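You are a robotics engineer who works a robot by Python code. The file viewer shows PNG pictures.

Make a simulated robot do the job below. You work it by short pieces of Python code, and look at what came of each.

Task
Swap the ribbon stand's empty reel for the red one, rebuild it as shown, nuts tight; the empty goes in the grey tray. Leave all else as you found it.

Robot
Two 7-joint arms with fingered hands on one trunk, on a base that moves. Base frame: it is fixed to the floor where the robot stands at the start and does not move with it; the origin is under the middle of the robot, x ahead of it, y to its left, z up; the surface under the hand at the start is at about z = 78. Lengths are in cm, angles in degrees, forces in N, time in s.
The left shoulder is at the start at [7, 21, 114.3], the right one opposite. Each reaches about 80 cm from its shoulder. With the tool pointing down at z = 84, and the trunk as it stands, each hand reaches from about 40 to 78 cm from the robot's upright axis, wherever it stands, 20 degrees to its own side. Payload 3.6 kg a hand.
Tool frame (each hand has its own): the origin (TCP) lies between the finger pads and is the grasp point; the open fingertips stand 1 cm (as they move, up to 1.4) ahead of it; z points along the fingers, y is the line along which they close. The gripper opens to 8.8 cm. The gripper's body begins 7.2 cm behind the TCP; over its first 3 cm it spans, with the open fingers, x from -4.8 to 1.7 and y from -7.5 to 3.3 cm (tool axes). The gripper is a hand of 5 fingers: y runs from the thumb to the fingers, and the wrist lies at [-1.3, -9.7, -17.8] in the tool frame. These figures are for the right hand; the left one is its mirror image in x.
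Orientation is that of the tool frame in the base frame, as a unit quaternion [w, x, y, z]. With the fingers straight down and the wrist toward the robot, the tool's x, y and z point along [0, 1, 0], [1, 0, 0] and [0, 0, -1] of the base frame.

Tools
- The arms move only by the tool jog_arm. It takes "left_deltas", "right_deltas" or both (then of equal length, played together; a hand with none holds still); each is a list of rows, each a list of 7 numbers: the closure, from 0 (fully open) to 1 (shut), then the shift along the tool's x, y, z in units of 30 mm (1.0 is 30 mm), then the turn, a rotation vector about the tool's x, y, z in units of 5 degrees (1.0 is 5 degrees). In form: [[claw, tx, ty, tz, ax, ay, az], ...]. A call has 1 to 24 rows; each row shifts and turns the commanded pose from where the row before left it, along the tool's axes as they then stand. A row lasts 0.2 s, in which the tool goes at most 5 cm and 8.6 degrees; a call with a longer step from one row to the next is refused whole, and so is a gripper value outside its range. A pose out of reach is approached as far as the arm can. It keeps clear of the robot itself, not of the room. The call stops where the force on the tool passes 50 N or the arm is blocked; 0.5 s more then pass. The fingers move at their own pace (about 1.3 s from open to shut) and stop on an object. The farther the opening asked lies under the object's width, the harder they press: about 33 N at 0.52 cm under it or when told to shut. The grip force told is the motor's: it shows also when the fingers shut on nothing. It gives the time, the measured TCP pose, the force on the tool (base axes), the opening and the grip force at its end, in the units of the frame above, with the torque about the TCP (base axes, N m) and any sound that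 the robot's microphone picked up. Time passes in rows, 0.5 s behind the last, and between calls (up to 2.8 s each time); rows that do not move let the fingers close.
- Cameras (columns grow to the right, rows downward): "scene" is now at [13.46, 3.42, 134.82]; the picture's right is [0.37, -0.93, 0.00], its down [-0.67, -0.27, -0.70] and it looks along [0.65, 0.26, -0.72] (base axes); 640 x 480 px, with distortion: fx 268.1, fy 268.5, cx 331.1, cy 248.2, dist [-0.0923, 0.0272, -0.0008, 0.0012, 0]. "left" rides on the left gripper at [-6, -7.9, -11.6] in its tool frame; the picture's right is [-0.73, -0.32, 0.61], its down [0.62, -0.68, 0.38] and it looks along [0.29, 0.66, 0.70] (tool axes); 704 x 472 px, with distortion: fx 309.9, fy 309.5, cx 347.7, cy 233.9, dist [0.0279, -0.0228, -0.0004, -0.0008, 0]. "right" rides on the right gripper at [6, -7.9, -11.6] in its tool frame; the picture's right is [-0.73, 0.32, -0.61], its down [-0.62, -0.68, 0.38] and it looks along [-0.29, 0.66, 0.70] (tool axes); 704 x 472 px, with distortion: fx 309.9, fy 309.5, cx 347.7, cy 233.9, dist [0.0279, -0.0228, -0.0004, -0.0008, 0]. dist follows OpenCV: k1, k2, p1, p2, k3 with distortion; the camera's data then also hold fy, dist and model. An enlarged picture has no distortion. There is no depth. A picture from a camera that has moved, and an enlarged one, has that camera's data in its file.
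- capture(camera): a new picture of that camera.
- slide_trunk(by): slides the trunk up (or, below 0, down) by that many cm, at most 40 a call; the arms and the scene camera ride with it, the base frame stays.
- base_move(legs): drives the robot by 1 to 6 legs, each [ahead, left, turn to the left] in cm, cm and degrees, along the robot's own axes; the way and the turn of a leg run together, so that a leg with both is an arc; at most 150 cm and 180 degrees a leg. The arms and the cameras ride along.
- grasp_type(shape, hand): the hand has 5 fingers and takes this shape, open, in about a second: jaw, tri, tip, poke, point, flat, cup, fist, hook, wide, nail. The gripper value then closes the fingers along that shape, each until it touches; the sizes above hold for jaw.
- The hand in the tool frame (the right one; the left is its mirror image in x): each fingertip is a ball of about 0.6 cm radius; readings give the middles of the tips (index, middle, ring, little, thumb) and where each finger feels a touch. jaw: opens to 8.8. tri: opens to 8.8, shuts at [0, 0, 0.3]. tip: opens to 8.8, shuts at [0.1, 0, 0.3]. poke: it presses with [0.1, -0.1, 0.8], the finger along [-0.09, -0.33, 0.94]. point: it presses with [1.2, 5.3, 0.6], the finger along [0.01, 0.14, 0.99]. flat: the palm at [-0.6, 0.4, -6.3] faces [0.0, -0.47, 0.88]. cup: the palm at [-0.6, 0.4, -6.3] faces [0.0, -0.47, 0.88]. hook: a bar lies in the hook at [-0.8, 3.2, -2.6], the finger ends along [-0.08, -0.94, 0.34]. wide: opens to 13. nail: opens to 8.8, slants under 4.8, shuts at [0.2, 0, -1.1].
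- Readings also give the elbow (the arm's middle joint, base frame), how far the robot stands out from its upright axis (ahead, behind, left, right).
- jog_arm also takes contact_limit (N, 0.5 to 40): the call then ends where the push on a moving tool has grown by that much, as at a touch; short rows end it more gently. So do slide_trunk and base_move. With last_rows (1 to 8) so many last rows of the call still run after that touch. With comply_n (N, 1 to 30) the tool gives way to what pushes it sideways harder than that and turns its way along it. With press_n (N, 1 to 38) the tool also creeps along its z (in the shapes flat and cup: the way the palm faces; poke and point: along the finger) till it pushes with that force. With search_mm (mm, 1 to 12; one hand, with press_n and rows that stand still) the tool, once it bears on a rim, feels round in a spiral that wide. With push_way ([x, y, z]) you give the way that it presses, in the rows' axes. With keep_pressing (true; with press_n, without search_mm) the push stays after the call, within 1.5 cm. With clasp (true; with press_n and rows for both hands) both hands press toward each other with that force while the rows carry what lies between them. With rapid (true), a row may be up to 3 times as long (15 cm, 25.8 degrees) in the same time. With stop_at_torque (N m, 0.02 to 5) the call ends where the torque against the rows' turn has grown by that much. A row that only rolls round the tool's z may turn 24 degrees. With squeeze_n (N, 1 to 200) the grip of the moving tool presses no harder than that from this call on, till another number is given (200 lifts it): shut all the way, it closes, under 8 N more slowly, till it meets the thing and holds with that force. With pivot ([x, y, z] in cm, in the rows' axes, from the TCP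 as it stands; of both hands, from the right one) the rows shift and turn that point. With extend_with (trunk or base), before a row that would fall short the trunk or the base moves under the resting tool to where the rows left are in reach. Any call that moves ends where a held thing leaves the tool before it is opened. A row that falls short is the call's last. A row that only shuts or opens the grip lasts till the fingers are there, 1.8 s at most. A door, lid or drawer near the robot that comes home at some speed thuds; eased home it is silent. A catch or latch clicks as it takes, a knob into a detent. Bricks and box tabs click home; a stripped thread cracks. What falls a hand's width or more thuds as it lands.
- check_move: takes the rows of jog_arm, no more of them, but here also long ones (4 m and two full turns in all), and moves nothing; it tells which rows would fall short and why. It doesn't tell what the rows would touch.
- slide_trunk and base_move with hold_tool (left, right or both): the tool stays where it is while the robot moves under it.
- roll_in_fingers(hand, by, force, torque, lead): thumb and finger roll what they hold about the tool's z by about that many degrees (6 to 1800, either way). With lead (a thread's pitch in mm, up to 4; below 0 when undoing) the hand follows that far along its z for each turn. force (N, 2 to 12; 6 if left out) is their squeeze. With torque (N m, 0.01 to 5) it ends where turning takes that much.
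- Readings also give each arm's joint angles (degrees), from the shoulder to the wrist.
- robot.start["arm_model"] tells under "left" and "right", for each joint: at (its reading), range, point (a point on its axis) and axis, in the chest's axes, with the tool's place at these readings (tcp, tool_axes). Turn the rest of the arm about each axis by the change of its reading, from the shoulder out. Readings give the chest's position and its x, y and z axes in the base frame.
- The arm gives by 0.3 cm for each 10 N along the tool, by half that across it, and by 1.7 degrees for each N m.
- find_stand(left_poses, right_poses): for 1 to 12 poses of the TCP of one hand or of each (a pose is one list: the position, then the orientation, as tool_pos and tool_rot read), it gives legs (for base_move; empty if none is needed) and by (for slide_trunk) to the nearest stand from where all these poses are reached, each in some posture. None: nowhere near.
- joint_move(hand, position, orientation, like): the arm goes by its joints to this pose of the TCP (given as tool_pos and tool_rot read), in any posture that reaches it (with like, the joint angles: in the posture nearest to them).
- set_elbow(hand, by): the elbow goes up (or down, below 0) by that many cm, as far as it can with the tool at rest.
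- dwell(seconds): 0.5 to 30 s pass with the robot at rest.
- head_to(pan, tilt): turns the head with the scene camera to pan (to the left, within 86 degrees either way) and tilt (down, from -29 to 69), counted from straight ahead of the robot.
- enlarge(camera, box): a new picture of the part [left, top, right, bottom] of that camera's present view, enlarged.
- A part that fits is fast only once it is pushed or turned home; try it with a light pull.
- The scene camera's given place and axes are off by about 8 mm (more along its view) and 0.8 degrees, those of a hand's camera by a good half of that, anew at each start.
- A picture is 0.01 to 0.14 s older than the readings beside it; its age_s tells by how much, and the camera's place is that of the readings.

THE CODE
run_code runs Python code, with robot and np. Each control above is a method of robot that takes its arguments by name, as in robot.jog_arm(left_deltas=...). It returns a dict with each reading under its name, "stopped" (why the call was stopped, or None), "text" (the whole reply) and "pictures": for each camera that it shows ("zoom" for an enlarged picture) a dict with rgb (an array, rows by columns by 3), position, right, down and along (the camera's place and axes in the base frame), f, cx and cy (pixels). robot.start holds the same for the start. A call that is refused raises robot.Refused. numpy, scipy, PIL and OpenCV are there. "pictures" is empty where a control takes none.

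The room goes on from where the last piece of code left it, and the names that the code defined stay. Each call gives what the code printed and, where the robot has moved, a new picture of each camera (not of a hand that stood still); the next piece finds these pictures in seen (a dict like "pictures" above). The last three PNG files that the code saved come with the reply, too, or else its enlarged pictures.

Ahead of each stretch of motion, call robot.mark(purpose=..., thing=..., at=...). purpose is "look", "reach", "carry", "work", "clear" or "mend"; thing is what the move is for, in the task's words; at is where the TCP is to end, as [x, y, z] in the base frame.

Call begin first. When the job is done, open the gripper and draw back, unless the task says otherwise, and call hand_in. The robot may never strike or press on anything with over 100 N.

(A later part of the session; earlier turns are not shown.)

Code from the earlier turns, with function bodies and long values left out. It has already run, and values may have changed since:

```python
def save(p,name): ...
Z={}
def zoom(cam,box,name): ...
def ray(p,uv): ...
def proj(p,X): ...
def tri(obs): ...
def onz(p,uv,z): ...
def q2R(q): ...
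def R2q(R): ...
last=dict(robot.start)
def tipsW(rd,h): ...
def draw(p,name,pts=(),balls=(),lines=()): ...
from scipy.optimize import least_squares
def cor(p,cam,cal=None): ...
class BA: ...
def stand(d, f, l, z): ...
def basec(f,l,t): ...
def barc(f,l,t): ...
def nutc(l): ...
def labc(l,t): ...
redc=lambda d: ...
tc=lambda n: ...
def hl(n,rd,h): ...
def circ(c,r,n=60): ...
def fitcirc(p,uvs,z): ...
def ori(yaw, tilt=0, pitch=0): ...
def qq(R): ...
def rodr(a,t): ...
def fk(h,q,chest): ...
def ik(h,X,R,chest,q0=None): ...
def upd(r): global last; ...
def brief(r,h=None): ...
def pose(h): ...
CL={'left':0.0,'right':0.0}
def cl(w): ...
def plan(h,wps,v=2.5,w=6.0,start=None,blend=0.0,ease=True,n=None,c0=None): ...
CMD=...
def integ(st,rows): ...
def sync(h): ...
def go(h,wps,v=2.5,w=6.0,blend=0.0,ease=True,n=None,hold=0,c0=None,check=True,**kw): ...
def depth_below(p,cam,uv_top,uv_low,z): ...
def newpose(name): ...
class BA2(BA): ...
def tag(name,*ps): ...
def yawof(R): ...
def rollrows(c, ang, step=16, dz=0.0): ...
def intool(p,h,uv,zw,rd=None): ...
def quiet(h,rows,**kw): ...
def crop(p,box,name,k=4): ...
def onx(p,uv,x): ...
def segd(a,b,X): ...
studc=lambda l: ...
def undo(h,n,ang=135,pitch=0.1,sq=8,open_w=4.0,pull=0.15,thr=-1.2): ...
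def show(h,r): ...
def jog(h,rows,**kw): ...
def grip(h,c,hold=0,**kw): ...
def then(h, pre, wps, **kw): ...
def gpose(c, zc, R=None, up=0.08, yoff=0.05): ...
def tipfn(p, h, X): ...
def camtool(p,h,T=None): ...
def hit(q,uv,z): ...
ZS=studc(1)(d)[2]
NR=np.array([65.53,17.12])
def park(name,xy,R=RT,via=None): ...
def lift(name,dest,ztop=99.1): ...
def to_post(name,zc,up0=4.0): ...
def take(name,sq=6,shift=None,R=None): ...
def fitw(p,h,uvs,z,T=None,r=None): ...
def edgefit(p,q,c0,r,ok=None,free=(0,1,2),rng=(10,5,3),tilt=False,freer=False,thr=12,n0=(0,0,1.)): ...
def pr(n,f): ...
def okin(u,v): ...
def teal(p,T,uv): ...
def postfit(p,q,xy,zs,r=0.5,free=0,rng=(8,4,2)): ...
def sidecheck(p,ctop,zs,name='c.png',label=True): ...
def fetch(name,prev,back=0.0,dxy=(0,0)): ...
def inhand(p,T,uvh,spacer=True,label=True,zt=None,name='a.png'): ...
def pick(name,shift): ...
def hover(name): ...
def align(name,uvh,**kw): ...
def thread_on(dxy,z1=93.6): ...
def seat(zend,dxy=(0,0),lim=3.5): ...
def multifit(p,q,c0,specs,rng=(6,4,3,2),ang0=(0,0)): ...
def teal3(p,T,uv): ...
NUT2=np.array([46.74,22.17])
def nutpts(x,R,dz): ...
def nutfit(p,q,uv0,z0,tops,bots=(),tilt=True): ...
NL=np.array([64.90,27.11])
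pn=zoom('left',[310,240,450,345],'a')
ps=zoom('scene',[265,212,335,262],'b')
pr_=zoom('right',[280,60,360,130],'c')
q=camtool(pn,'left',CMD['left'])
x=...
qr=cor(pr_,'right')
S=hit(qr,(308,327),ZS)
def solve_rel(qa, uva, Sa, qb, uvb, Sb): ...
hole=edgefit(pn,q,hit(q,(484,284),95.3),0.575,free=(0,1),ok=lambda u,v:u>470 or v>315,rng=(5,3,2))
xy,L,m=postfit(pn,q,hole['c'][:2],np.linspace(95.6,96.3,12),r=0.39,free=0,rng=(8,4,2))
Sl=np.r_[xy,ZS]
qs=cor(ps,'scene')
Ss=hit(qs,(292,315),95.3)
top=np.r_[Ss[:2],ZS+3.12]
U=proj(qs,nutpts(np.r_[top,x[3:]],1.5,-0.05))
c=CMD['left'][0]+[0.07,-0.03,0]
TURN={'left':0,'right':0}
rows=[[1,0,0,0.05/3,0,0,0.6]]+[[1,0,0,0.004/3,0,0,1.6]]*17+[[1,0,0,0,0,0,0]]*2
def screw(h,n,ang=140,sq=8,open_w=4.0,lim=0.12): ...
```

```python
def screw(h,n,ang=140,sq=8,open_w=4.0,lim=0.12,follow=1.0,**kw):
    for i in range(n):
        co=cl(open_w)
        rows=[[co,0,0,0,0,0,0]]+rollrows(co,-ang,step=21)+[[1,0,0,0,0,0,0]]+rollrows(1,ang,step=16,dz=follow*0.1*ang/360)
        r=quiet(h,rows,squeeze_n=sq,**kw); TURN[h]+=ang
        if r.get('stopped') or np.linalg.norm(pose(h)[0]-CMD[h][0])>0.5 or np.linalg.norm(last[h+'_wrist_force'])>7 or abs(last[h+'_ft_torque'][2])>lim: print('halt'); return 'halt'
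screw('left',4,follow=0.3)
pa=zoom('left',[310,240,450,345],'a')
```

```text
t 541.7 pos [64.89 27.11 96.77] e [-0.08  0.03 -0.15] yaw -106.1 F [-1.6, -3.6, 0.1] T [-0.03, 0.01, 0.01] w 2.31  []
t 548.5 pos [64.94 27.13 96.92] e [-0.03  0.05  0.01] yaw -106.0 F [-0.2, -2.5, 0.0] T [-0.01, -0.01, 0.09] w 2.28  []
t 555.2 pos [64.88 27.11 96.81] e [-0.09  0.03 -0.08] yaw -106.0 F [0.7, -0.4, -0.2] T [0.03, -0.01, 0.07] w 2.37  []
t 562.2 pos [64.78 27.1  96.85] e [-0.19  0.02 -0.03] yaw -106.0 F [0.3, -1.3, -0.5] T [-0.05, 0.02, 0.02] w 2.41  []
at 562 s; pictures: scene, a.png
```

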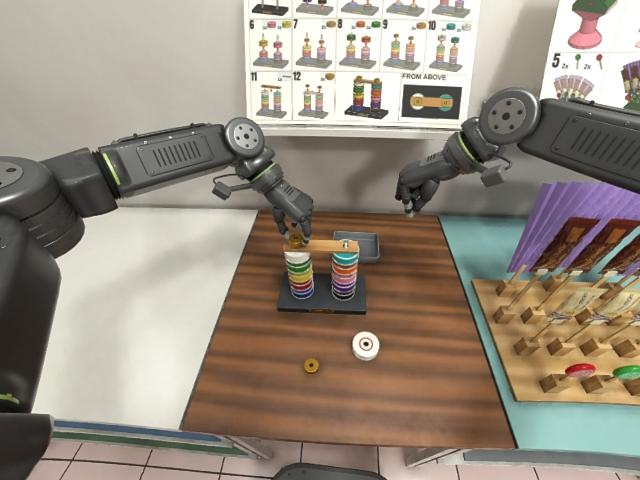

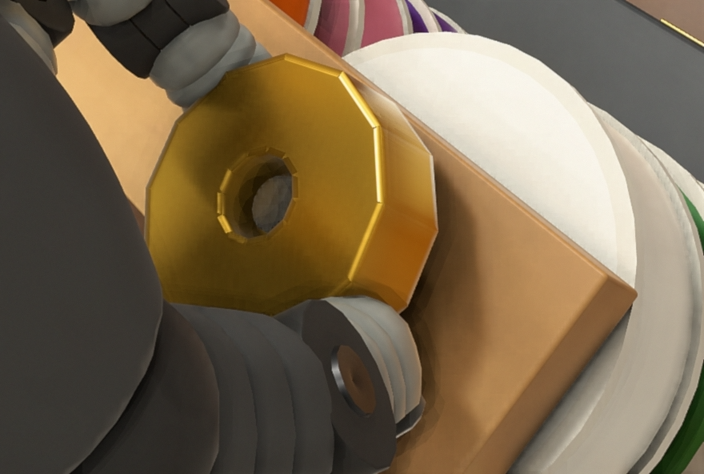

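```python
screw('left',6,follow=1.0,lim=0.13)
pa=zoom('left',[310,240,450,345],'a'); print(TURN)
```

```text
t 571.2 pos [64.83 27.17 96.73] e [-0.14  0.09 -0.11] yaw -106.1 F [1.7, -1.4, 1.9] T [0.01, 0.0, 0.06] w 2.13  []
t 578.1 pos [64.93 27.18 96.86] e [-0.04  0.1   0.06] yaw -106.2 F [0.0, -2.0, 0.3] T [-0.04, 0.03, 0.02] w 2.3  []
t 584.9 pos [64.97 27.14 96.71] e [ 0.    0.06 -0.06] yaw -106.1 F [-1.4, -1.2, 1.7] T [0.04, -0.02, 0.04] w 2.34  []
t 591.7 pos [64.85 27.1  96.8 ] e [-0.12  0.02  0.07] yaw -106.1 F [2.9, -0.6, 0.0] T [0.0, 0.01, 0.0] w 2.04  []
t 598.6 pos [64.97 27.27 96.55] e [ 0.    0.19 -0.14] yaw -106.0 F [-0.6, -0.5, 0.5] T [-0.02, -0.03, 0.03] w 2.4  []
t 605.6 pos [65.02 27.26 96.55] e [ 0.05  0.18 -0.1 ] yaw -106.1 F [1.4, -2.7, 0.7] T [-0.02, 0.0, 0.12] w 2.12  []
{'left': 1539, 'right': 0}
at 606 s; pictures: scene, a.png
```

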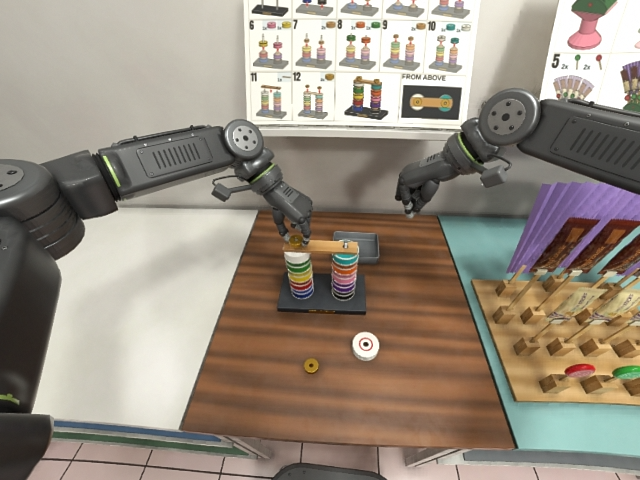

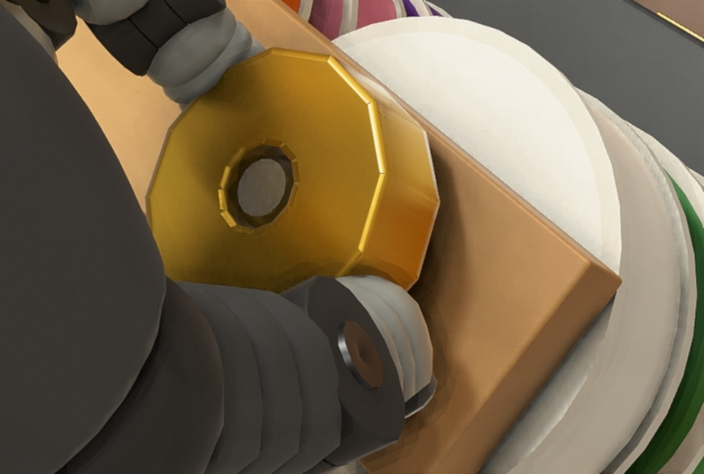

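```python
co=cl(4.0)
r=quiet('left',[[co,0,0,0,0,0,0]]+rollrows(co,-70,step=19)+[[1,0,0,0,0,0,0]]*2,squeeze_n=15)
pb=zoom('left',[310,240,450,345],'b')
r=jog('left',[[1,0,0,0,0,0,0.6]]*20,stop_at_torque=0.15)
pa=zoom('left',[310,240,450,345],'a')
```

```text
t 613.0 pos [64.84 27.16 96.56] e [-0.13  0.08 -0.09] yaw -36.0 F [0.16, 0.62, 0.03] T [0.01, -0.03, -0.02] w 2.55  []
t 617.4 left pos [64.83 27.15 96.53] yaw,pitch,tilt -66.5 -0.3 0.2 F [-1.9, -0.8, 0.3] T [-0.01, -0.03, 0.16] w 2.39 gf 15.2 q [106.7, 47.1, -112.1, 100.1, 114.2, -43.3, -23.9] elb [41.31, 56.88, 119.91] chest z 114.26
    left_fingertips: [[0.0, 1.75, 0.37], [0.74, -0.23, -4.84], [2.12, -0.38, -5.53], [3.08, -0.48, -5.86], [-0.22, -1.63, 0.19]]
    left_touch: [[0.01, 1.37, 0.29], -, -, -, [-0.22, -1.38, 0.23]]
   STOPPED: stopped in row 11 (left hand): the torque grew by the amount asked; the commanded pose is now the measured one
    cmd [64.97 27.08 96.65] meas-cmd [-0.14  0.07 -0.12] [-0.3  0.1 29.5]
at 618 s; pictures: scene, left, b.png, a.png
```

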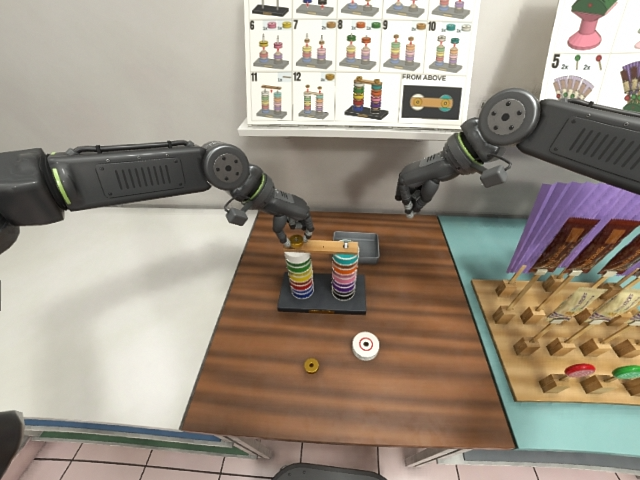

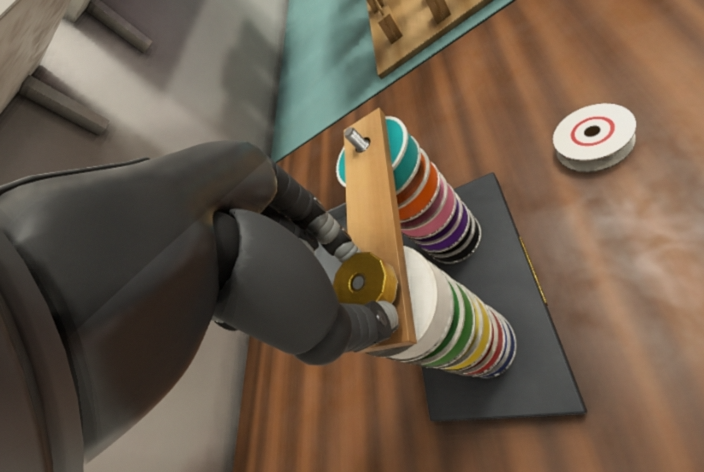

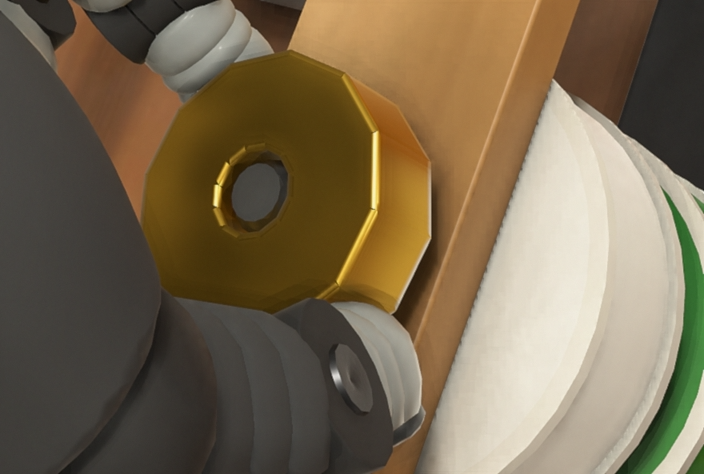

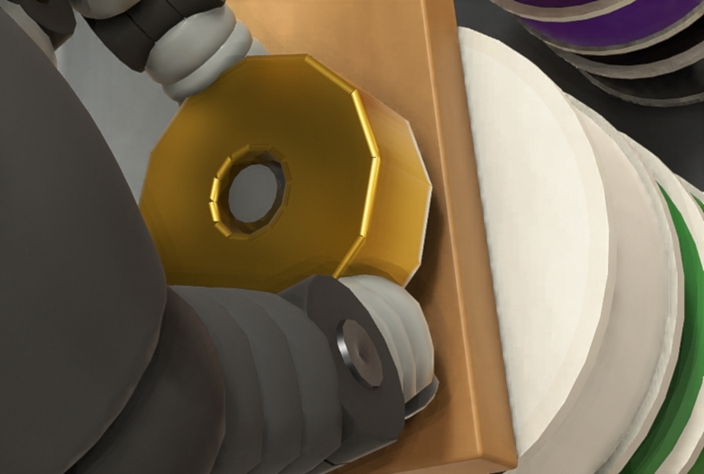

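```python
CMD['left']=(np.array([64.86,27.14,96.56]),ori(-66.5)); c=CMD['left'][0]
WAITL=np.array([65.5,41,104])
robot.mark(purpose='clear',thing='left nut',at=list(WAITL))
r=then('left',cl(4.6),[(c+[0,0.3,3.2],ori(-67),cl(5.5)),(c+[0.3,5,6.5],ori(-70),cl(7.5)),(WAITL,ori(-74),0)],v=[1.3,2.2,2.5],blend=0.8)
ch=np.array(last['chest position'])
OBST2=np.array([[54.1,-20.1,101.5],[53.7,-24,102],[61,-17.3,110],[68,-16,113],[46.3,-22.5,90],[46.3,-26,90]])
def clear(pts): return np.minimum(segd(pts[3],pts[5],OBST2),segd(pts[1],pts[3],OBST2)).round(0)
print(last['right_joint angles'],last['right_elbow'])
for X,yaw in [([46.7,22.2,79.4],60),([46.7,22.2,79.4],75),([46.7,22.2,79.4],90),([46.7,22.2,90],75),([50,18,101],75),([52.1,11.4,79.4],50),([52.1,11.4,79.4],70),([52.1,11.4,95],60),([80,13,79.4],45),([80,13,90],45)]:
    q,e,m,pts=ik('right',np.array(X),ori(yaw),ch); print(X,yaw,q.round(0),e.round(2),'m',m.round(),pts[3].round(0),pts[5].round(0),clear(pts))
```

```text
t 621.8 left pos [ 65.6   41.06 103.89] yaw,pitch,tilt -74.0 -0.7 0.2 F [0.1, 0.5, 0.0] T [0.0, 0.02, -0.01] w 7.89 gf 0.1 q [108.4, 59.1, -102.4, 85.7, 128.1, -69.6, -52.4] elb [36.05, 60.68, 119.21] chest z 113.94
    left_fingertips: [[0.03, 4.97, 0.18], [0.71, -0.31, -3.96], [2.08, -0.63, -4.69], [2.96, -0.72, -5.22], [0.04, -5.26, 0.13]]
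    cmd [ 65.5  41.  104. ] meas-cmd [ 0.1   0.06 -0.11] [-0.7  0.  -0. ]
[107.2, 40.8, -100.2, 90.7, 120.3, -57.8, -29.8] [42.94, -23.84, 121.13]
[46.7, 22.2, 79.4] 60 [ 57.  24. -92. 120.  33. -62.  41.] 0.0 m 19.0 [ 43. -16.  98.] [43. 13. 97.] [12. 14. 21. 29. 11. 13.]
[46.7, 22.2, 79.4] 75 [ 57.  26. -90. 117.  46. -56.  19.] 0.0 m 25.0 [ 43. -17.  98.] [45. 13. 97.] [12. 13. 21. 29. 11. 13.]
[46.7, 22.2, 79.4] 90 [ 59.  25. -89. 112.  62. -52.  -4.] 0.0 m 29.0 [ 44. -16.  99.] [48. 13. 97.] [11. 13. 20. 28. 11. 13.]
[46.7, 22.2, 90] 75 [ 77.  26. -91. 125.  60. -58.  29.] 0.0 m 19.0 [ 47. -17. 108.] [ 45.  13. 108.] [10. 11. 14. 21. 19. 20.]
[50, 18, 101] 75 [ 93.  34. -84. 124.  86. -60.  18.] 0.0 m 20.0 [ 46. -21. 116.] [ 49.   8. 119.] [16. 16. 16. 22. 26. 26.]
[52.1, 11.4, 79.4] 50 [ 51.  43. -82. 123.  37. -58.  34.] 0.0 m 21.0 [ 38. -25.  99.] [47.  3. 97.] [14. 15. 23. 30. 11. 12.]
[52.1, 11.4, 79.4] 70 [ 54.  43. -81. 117.  57. -50.   4.] 0.0 m 27.0 [ 39. -25. 100.] [50.  2. 97.] [12. 13. 21. 28. 11. 12.]
[52.1, 11.4, 95] 60 [ 82.  46. -84. 130.  70. -60.  28.] 0.0 m 14.0 [ 42. -26. 111.] [ 48.   2. 113.] [14. 14. 17. 23. 22. 22.]
[80, 13, 79.4] 45 [ 65.   5. -64.  37.  70. -48. -23.] 0.0 m 28.0 [ 48.  -6. 102.] [74.  5. 97.] [15. 19. 18. 22. 20. 23.]
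[80, 13, 90] 45 [ 75.  12. -70.  51.  75. -57. -11.] 0.0 m 24.0 [ 49. -10. 107.] [ 74.   5. 108.] [13. 16. 13. 16. 22. 24.]
at 622 s; pictures: scene, left
```

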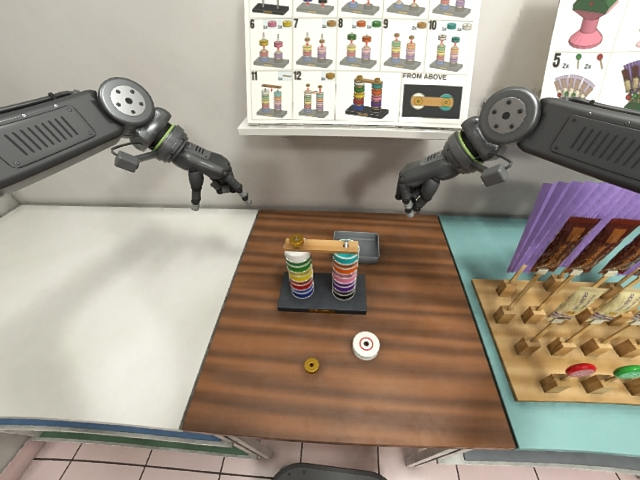

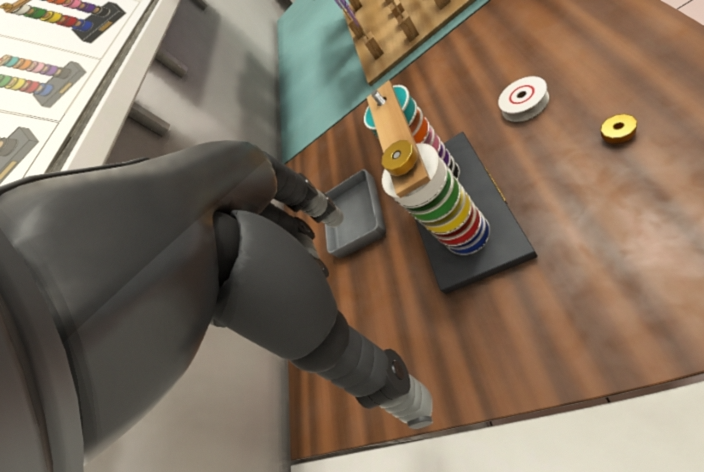

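```python
robot.mark(purpose='mend',thing='right nut',at=[*NUT2,79.3])
r=show('right',robot.slide_trunk(by=8))
sync('right'); sync('left'); CL['right']=1.0
RN2=ori(60)
r=go('right',[([55,13,108],ori(66),cl(4)),([47.5,21,98],RN2,cl(4.6)),([*NUT2,90],RN2,cl(4.6))],v=2.6,blend=1.2)
def armclear(h='right'):
    pts=fk(h,last[h+'_joint angles'],np.array(last['chest position']))[2]; print('elbow',pts[3].round(0),'wrist',pts[5].round(0),'clear',clear(pts))
armclear()
```

```text
t 623.4 right pos [ 66.16   5.85 112.11] yaw,pitch,tilt 73.7 0.1 -0.2 F [-0.7, 0.1, 0.3] T [-0.02, -0.01, 0.0] w 0.01 gf 8.4 q [107.1, 40.8, -100.4, 90.8, 120.2, -57.6, -29.9] elb [43.08, -23.91, 128.75] chest z 122.13
    right_fingertips: [[0.23, 0.03, 0.23], [-0.72, -0.37, -4.05], [-2.14, -0.6, -4.72], [-2.97, -0.66, -5.21], [-0.51, -0.03, 0.1]]
t 627.4 right pos [46.7  22.14 89.94] yaw,pitch,tilt 60.3 -0.0 0.1 F [-1.0, -0.3, 0.6] T [-0.01, 0.0, -0.05] w 4.45 gf 0.0 q [85.8, 18.7, -116.3, 122.8, 34.0, -49.2, 67.8] elb [48.61, -13.19, 119.01] chest z 122.54
    right_fingertips: [[-0.02, 2.91, 0.33], [-0.72, -0.37, -4.05], [-2.14, -0.6, -4.72], [-2.97, -0.66, -5.21], [-0.01, -2.88, 0.16]]
    cmd [46.74 22.17 90.  ] meas-cmd [-0.04 -0.03 -0.06] [-0.  -0.1  0.3]
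elbow [ 49. -13. 119.] wrist [ 43.  13. 108.] clear [20. 21. 16. 20. 30. 32.]
at 627 s; pictures: scene, right, left
```

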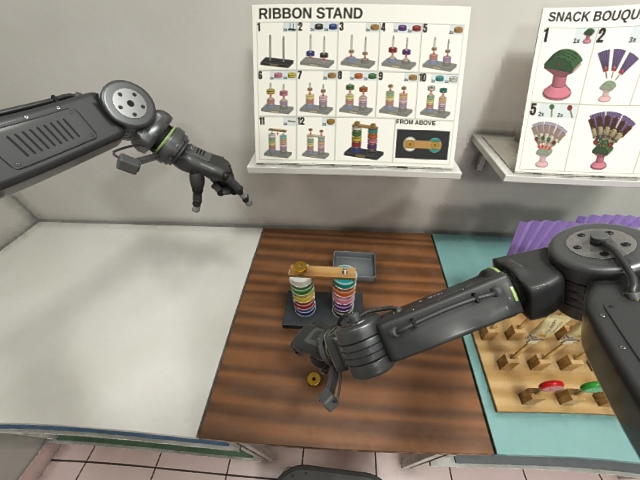

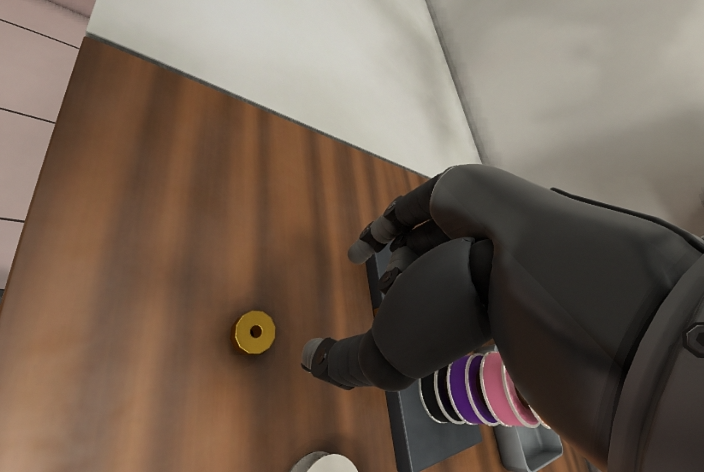

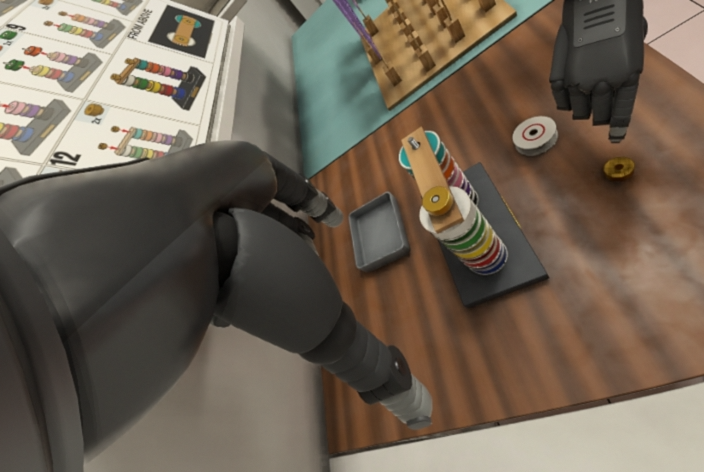

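```python
q=camtool(seen['right'],'right',CMD['right']); print(hit(q,(256,331),79.52))
r=go('right',[([*NUT2,83],RN2,cl(4.4)),([*NUT2,80.6],RN2,cl(4.4))],v=[2,1.0]); armclear()
p=zoom('right',[255,250,385,350],'a')
```

```text
[46.78206871 22.25933051 79.52      ]
t 631.5 right pos [46.94 22.21 80.52] yaw,pitch,tilt 60.3 -0.0 0.1 F [-0.8, 0.0, -0.4] T [-0.02, 0.02, 0.01] w 4.39 gf 0.0 q [73.0, 16.6, -120.5, 110.6, 21.2, -43.9, 68.4] elb [47.37, -12.46, 111.95] chest z 122.37
    right_fingertips: [[0.01, 2.88, 0.33], [-0.72, -0.37, -4.05], [-2.14, -0.6, -4.72], [-2.97, -0.66, -5.21], [-0.01, -2.88, 0.16]]
    cmd [46.74 22.17 80.6 ] meas-cmd [ 0.2   0.04 -0.08] [-0.  -0.1  0.3]
elbow [ 47. -12. 112.] wrist [43. 13. 99.] clear [15. 17. 15. 21. 24. 26.]
at 632 s; pictures: scene, right, a.png
```

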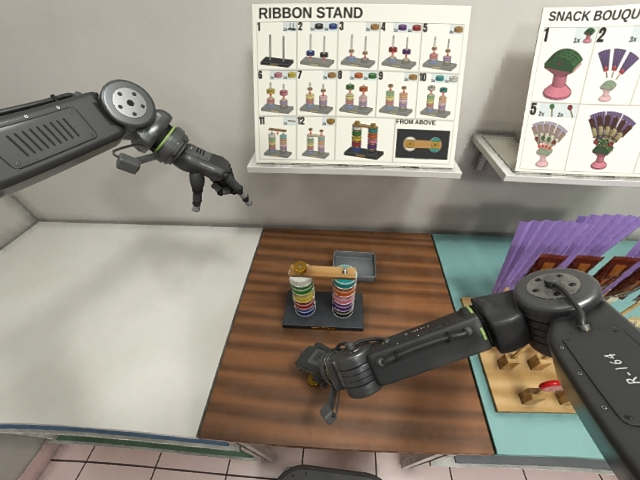

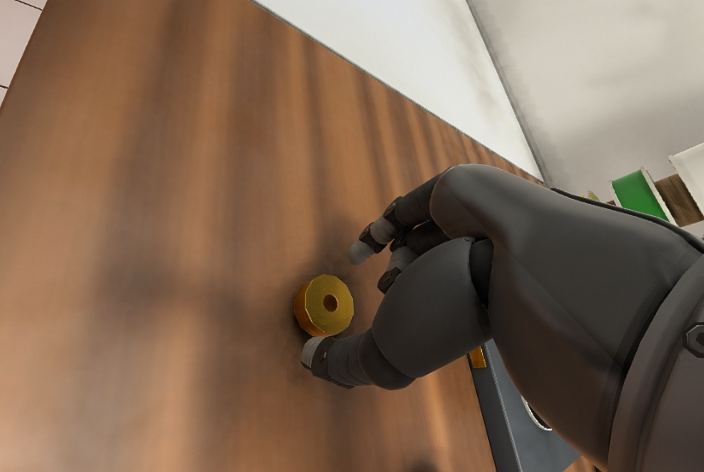

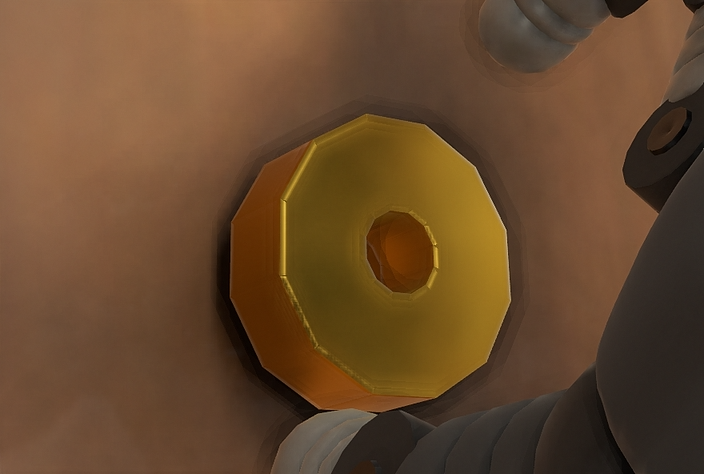

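```python
q=camtool(p,'right',CMD['right'])
x,n=nutfit(p,q,np.array([401,253.]),79.55,[(368,113),(426,123),(476,166),(507,230),(511,301),(488,362),(437,397),(372,391),(314,345),(281,275),(281,200),(312,140)],[(264,163),(231,222),(230,297),(262,366),(321,409)],tilt=False)
tt=RN2.T@(x[:3]-CMD['right'][0]); print('tool',tt,'corner angle',x[5]%30)
```

```text
nut top [46.6  22.09 79.56] tilt [-0.  0.] foot [46.6  22.09 78.06] rms px 1.9
tool [ 0.07716204 -0.13860093  1.04294075] corner angle 13.46143500751689
at 632 s; pictures: none, as the robot has not moved
```

```python
RN2b=ori(58.7); G=CMD['right'][0]+RN2@np.array([0.06,-0.08,1.24])
r=go('right',[(G,RN2b,cl(3.7))],v=0.4,ease=False)
r=jog('right',[[cl(3.2),0,0,0,0,0,0],[cl(2.8),0,0,0,0,0,0],[1,0,0,0,0,0,0],[1,0,0,0,0,0,0]],squeeze_n=10)
p=zoom('right',[275,245,405,345],'a')
```

```text
t 635.1 right pos [46.83 22.3  79.41] yaw,pitch,tilt 58.8 -0.0 0.5 F [-0.1, -0.3, -0.4] T [-0.03, -0.01, -0.01] w 3.7 gf 0.0 q [70.6, 16.4, -120.2, 109.1, 19.1, -44.7, 69.2] elb [46.87, -12.38, 110.99] chest z 122.37
    right_fingertips: [[0.0, 2.43, 0.32], [-0.72, -0.37, -4.05], [-2.14, -0.6, -4.72], [-2.97, -0.66, -5.21], [0.06, -2.58, 0.35]]
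    cmd [46.65 22.13 79.36] meas-cmd [0.18 0.17 0.05] [-0.2 -0.4  0.1]
t 636.7 right pos [46.81 22.29 79.43] yaw,pitch,tilt 58.8 -0.1 0.4 F [-0.4, 0.1, -0.1] T [0.02, 0.0, 0.02] w 2.42 gf 9.9 q [70.6, 16.4, -120.2, 109.1, 19.1, -44.8, 69.2] elb [46.87, -12.38, 110.99] chest z 122.37
    right_mean force: [0.17, -0.09, 0.07]
    right_fingertips: [[0.11, 1.81, 0.22], [-0.67, -0.34, -4.68], [-2.09, -0.59, -5.35], [-2.92, -0.7, -5.72], [0.03, -1.83, 0.18]]
    right_touch: [[-0.04, 1.43, 0.31], -, -, -, [0.03, -1.41, 0.18]]
    cmd [46.65 22.13 79.36] meas-cmd [0.16 0.16 0.07] [-0.1 -0.4  0.1]
at 637 s; pictures: scene, right, a.png
```

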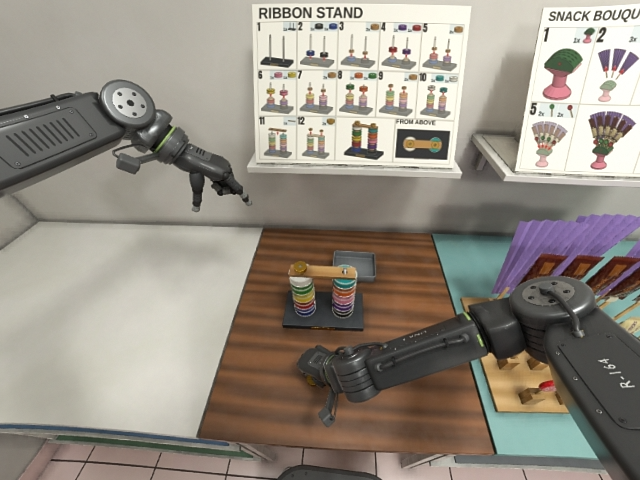

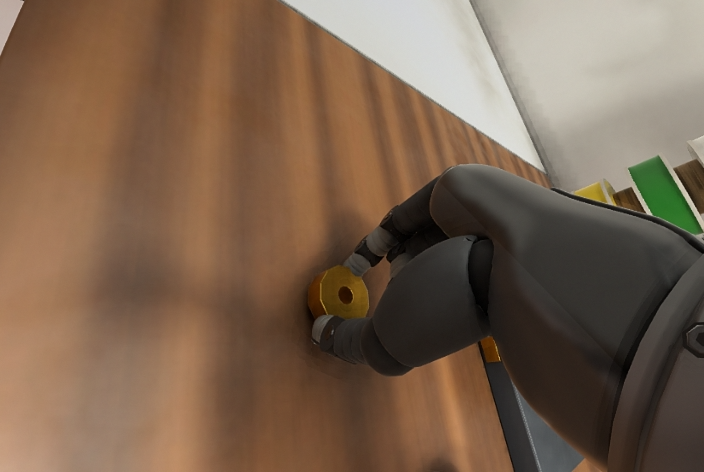

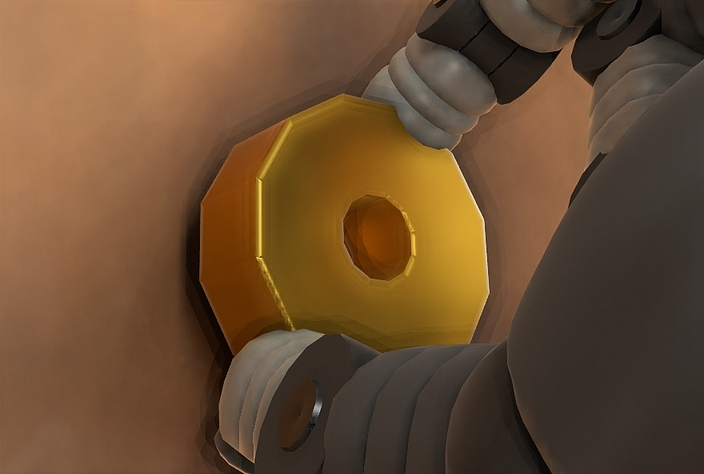

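```python
CMD['right']=(CMD['right'][0]+[0.12,0.1,0.03],CMD['right'][1]); c=CMD['right'][0]
robot.mark(purpose='carry',thing='right nut',at=[*NR,97.2])
r=go('right',[(c+[0,0,4],RN2b,1),([49,21.5,96],ori(68),1),([57,18.5,101.5],ori(88),1),([*NR,100.8],ori(103),1),([*NR,99.6],ori(103),1)],v=[1.8,2.6,2.5,2,0.7],w=7,blend=1.0); armclear()
pn=zoom('right',[260,245,400,350],'a'); ps=zoom('scene',[315,235,380,290],'b')
```

```text
t 641.3 right pos [65.55 17.   99.55] yaw,pitch,tilt 103.1 -0.1 0.1 F [-0.8, 0.4, -0.2] T [-0.02, 0.0, 0.03] w 2.43 gf 10.5 q [90.8, 19.2, -101.0, 72.4, 126.8, -58.6, -62.5] elb [48.65, -13.56, 122.51] chest z 122.49
    right_fingertips: [[-0.07, 1.66, 0.19], [-0.73, -0.17, -4.96], [-2.08, -0.32, -5.56], [-3.07, -0.44, -5.97], [-0.13, -1.78, 0.2]]
    right_touch: [[0.05, 1.42, 0.31], -, -, -, [0.01, -1.4, 0.18]]
    cmd [65.53 17.12 99.6 ] meas-cmd [ 0.02 -0.12 -0.05] [ 0.1 -0.1  0.1]
elbow [ 49. -13. 122.] wrist [ 69.   8. 118.] clear [22. 23. 16. 17. 34. 35.]
at 642 s; pictures: scene, right, a.png, b.png
```

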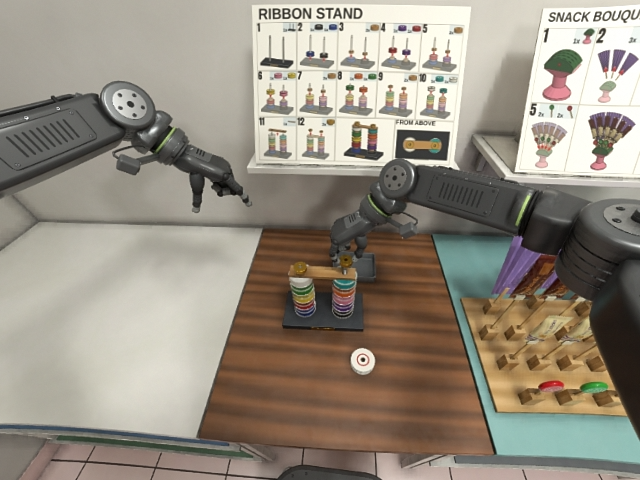

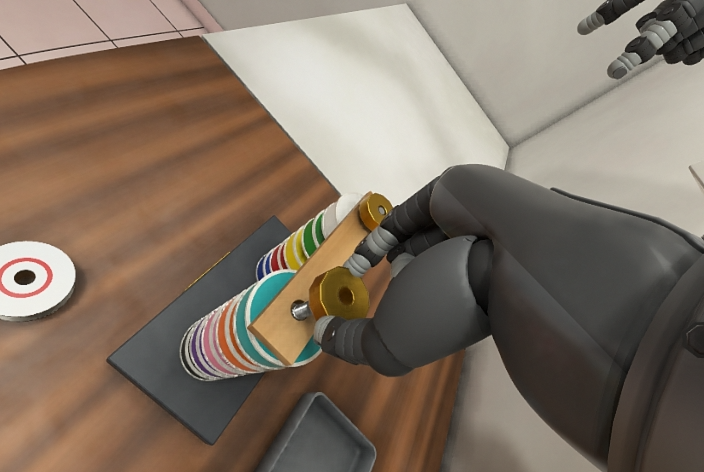

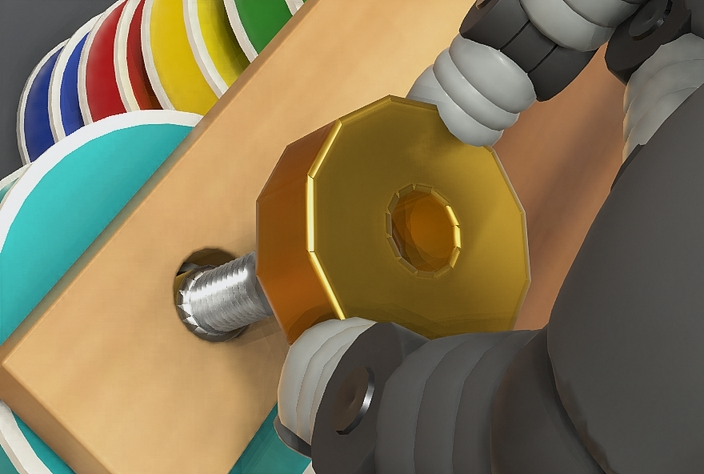

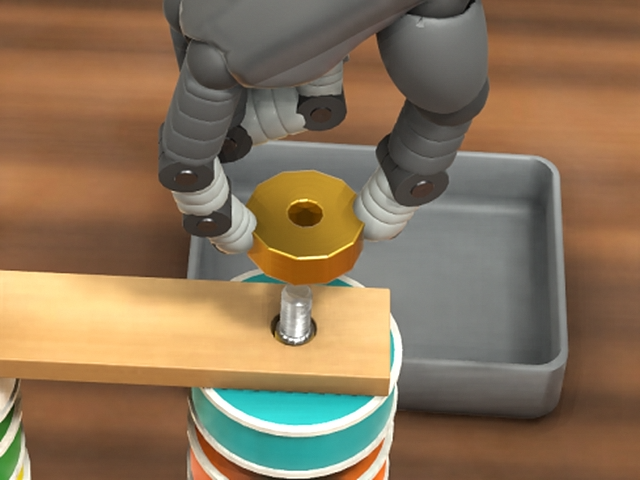

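```python
q=camtool(pn,'right',CMD['right'])
x,n=nutfit(pn,q,np.array([424,230.]),99.8,[(390,95),(335,121),(309,178),(309,251),(526,213),(531,283)],[(286,147),(256,201),(256,275)])
hole=edgefit(pn,q,hit(q,(214,295),95.3),0.575,free=(0,1),ok=lambda u,v:u<225,rng=(5,3,2)); pr('bar hole',hole)
xy,L,m=postfit(pn,q,hole['c'][:2],np.linspace(95.55,96.15,12),r=0.39,free=0,rng=(8,4,2)); print('stud axis',xy,m)
draw(q,'a.png',lines=L+[hole['pts'],np.vstack([nutpts(x,1.5,-0.05)]*2),np.vstack([nutpts(x,1.5,-0.95)]*2),circ([*xy,95.3],0.4),circ([*xy,95.15],0.5)])
qs=cor(ps,'scene'); Ss=hit(qs,(296,291),ZS); Sr=np.r_[xy,ZS]; print(Ss)
print('right only',(x[:3]-Sr).round(2),'two cameras',solve_rel(q,np.array([424,230.]),Sr,qs,np.array([305.5,212.]),Ss))
```

```text
nut top [65.51 17.07 99.72] tilt [-1.6 -0.5] foot [65.52 17.03 98.22] rms px 1.7
bar hole {'c': array([65.347, 17.276, 95.3  ]), 'ang': array([0., 0.]), 'r': 0.575, 'n': 62, 'med': 0.4}
stud axis [65.448 17.276] 0.54
[65.43655411 17.18696226 96.68540574]
right only [ 0.06 -0.2   3.04] two cameras (array([ 0.09, -0.12,  2.91]), array([0., 0., 0., 0.]))
at 642 s; pictures: a.png
```

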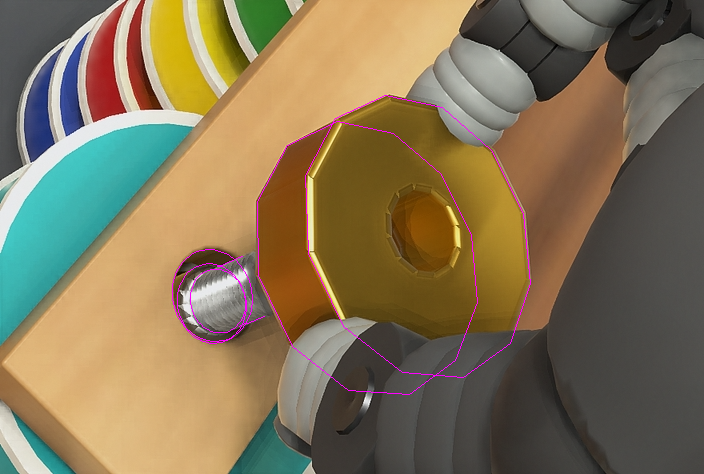

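```python
c=CMD['right'][0]+[-0.09,0.15,0]
r=go('right',[(c+[0,0,-1.1],None,1),(c+[0,0,-2.7],None,1)],v=[0.4,0.14],ease=False,contact_limit=2.5)
pn2=zoom('right',[260,245,400,350],'a'); zoom('scene',[315,235,380,290],'b')
```

```text
t 646.3 right pos [65.41 17.16 98.3 ] yaw,pitch,tilt 103.1 -0.1 0.1 F [-0.5, 0.0, 0.3] T [0.02, 0.07, -0.01] w 2.43 gf 9.4 q [89.3, 18.8, -101.0, 71.9, 125.8, -57.8, -62.9] elb [49.13, -13.26, 121.73] chest z 122.49
    right_fingertips: [[0.0, 1.84, 0.36], [-0.73, -0.17, -4.96], [-2.08, -0.32, -5.56], [-3.07, -0.44, -5.97], [-0.02, -1.74, 0.22]]
    right_touch: [[0.04, 1.51, 0.25], -, -, -, [-0.02, -1.28, 0.22]]
   STOPPED: stopped in row 8 (right hand): the force on the tool changed by as much as was asked; the commanded pose now l
    cmd [65.44 17.27 98.3 ] meas-cmd [-0.03 -0.11  0.  ] [ 0.1 -0.1  0.1]
at 647 s; pictures: scene, right, a.png, b.png
```

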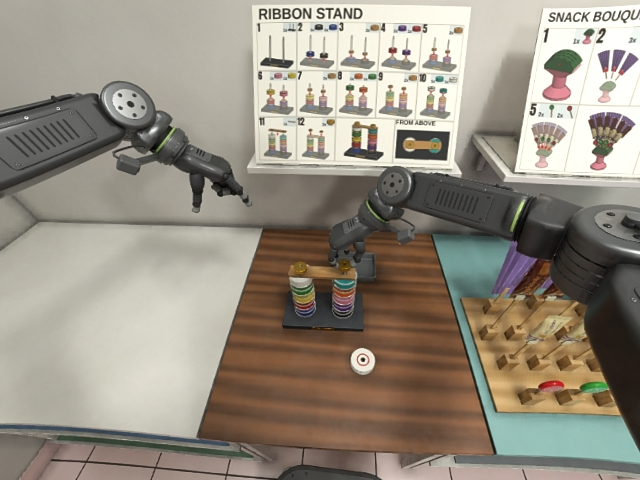

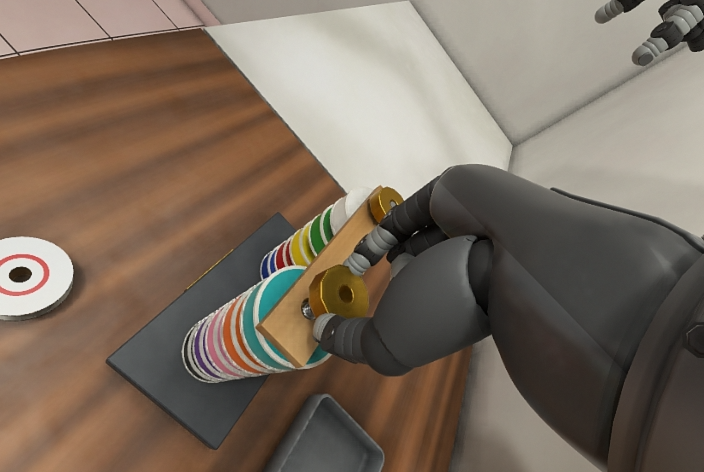

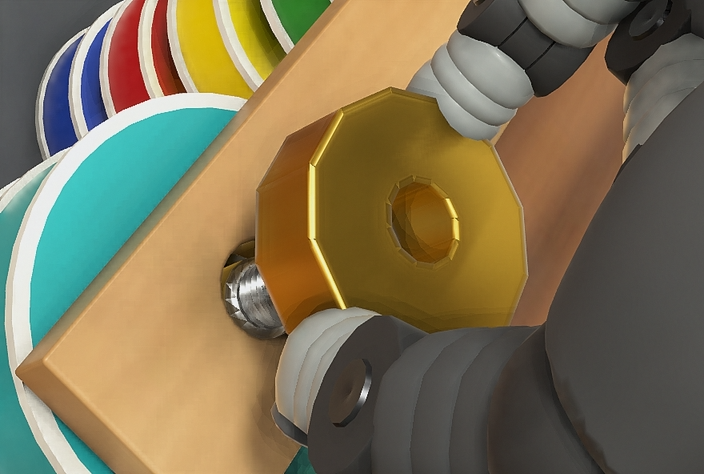

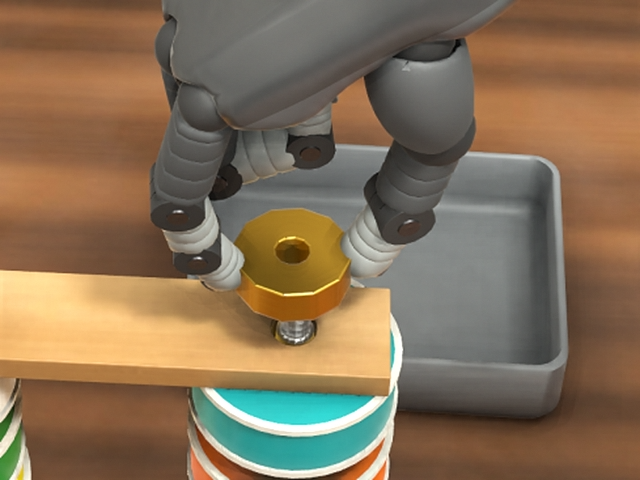

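```python
def measR(pn,ps,uvr,uvs,uvhole):
    q=camtool(pn,'right',CMD['right']); qs=cor(ps,'scene')
    hole=edgefit(pn,q,hit(q,uvhole,95.3),0.575,free=(0,1),ok=lambda u,v:u<uvhole[0]-5 or v>uvhole[1]+35,rng=(5,3,2)); pr('bar hole',hole)
    Sr=np.r_[hole['c'][:2]+[0.10,0.0],ZS]; Ss=hit(qs,(294,328),95.3); Ss0=hit(cor(PS0,'scene'),(294,328),95.3); Ss=Ss-Ss0+hit(cor(PS0,'scene'),(296,291),ZS)
    print(solve_rel(q,np.array(uvr,float),Sr,qs,np.array(uvs,float),Ss)); return q,Sr
PS0=ps
q,Sr=measR(pn2,Z['b'],(423,222),(292.5,250),(261,289))
x,n=nutfit(pn2,q,np.array([423,222.]),98.4,[(391,87),(338,111),(311,166),(311,238),(524,209),(528,276)],[(287,137),(257,189),(256,263)]); print(x[:3]-Sr)
```

```text
bar hole {'c': array([65.333, 17.22 , 95.3  ]), 'ang': array([0., 0.]), 'r': 0.575, 'n': 61, 'med': 0.36}
(array([-0.05,  0.14,  1.61]), array([0., 0., 0., 0.]))
nut top [65.37 17.31 98.4 ] tilt [-2.6  0.5] foot [65.36 17.24 96.9 ] rms px 1.7
[-0.06022326  0.09279806  1.71253445]
at 647 s; pictures: none, as the robot has not moved
```

```python
c=CMD['right'][0]+[0.04,-0.06,0]
r=go('right',[(c+[0,0,-0.1],None,1),([c[0],c[1],96.95],None,1)],v=0.12,ease=False,contact_limit=3)
pn2=zoom('right',[260,245,400,350],'a'); zoom('scene',[315,235,380,290],'b')
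```

```text
t 651.3 right pos [65.55 17.04 97.41] yaw,pitch,tilt 103.1 -0.1 0.1 F [-2.1, -2.3, 1.1] T [0.04, -0.04, -0.01] w 2.43 gf 9.7 q [88.1, 18.5, -100.9, 71.1, 125.3, -57.5, -63.6] elb [49.03, -13.08, 121.15] chest z 122.48
    right_fingertips: [[-0.01, 1.64, 0.34], [-0.73, -0.17, -4.96], [-2.08, -0.32, -5.56], [-3.07, -0.44, -5.97], [0.06, -1.73, 0.15]]
    right_touch: [[-0.02, 1.41, 0.33], -, -, -, [0.15, -1.43, 0.12]]
   STOPPED: stopped in row 9 (right hand): the force on the tool changed by as much as was asked; the commanded pose now l
    cmd [65.48 17.21 97.41] meas-cmd [ 0.07 -0.17  0.  ] [ 0.1 -0.1  0.1]
at 652 s; pictures: scene, right, a.png, b.png
```

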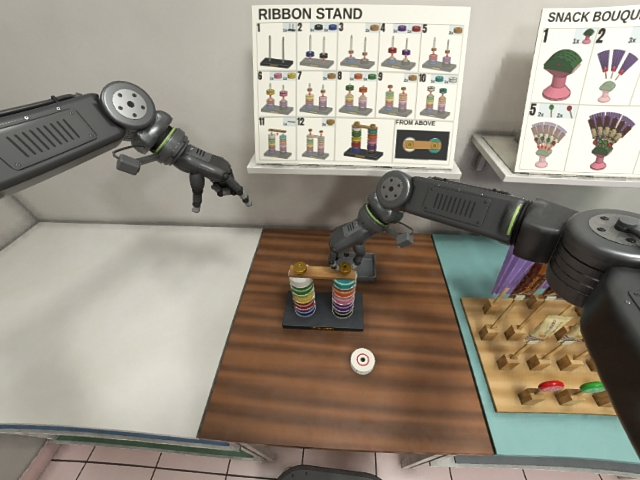

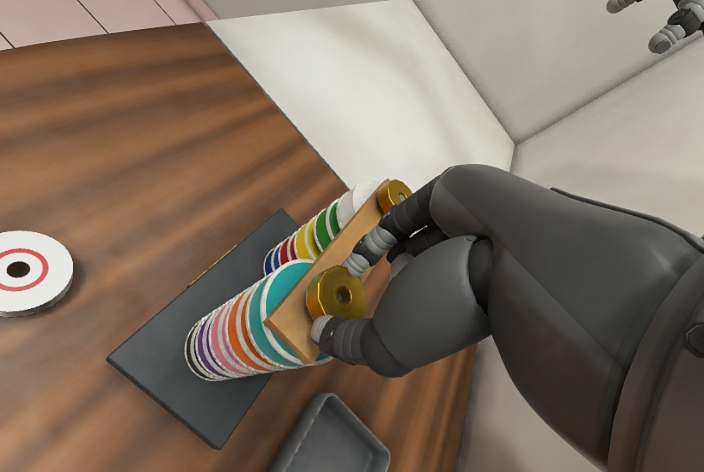

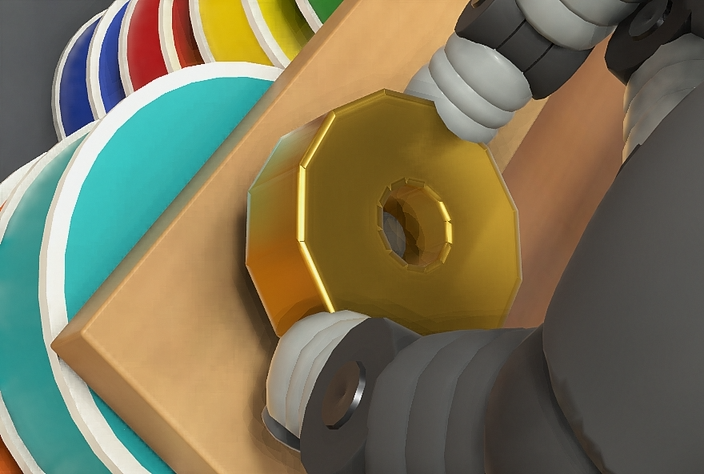

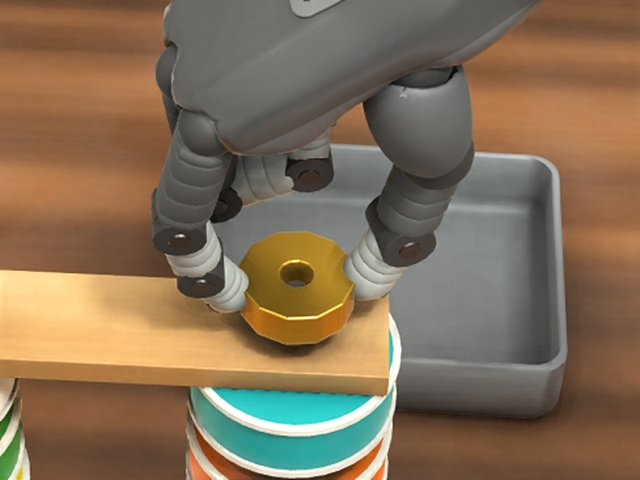

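```python
robot.mark(purpose='work',thing='right nut',at=[*NR,96.7])
rows,_=plan('right',[(CMD['right'][0]+[-0.05,-0.06,-0.08],ori(100),1)],start=CMD['right'],n=1)
rows+=[[1,0,0,0.004/3,0,0,1.6]]*16+[[1,0,0,0,0,0,0]]*2
r=quiet('right',rows,squeeze_n=10,stop_at_torque=0.15); TURN['right']+=131
pa=zoom('right',[260,245,400,350],'a')
```

```text
t 656.4 pos [65.44 17.12 97.36] e [ 0.01 -0.03  0.1 ] yaw -27.8 F [-0.17, -3.21, -1.94] T [-0.01, -0.01, 0.05] w 2.59  []
at 657 s; pictures: scene, right, a.png
```

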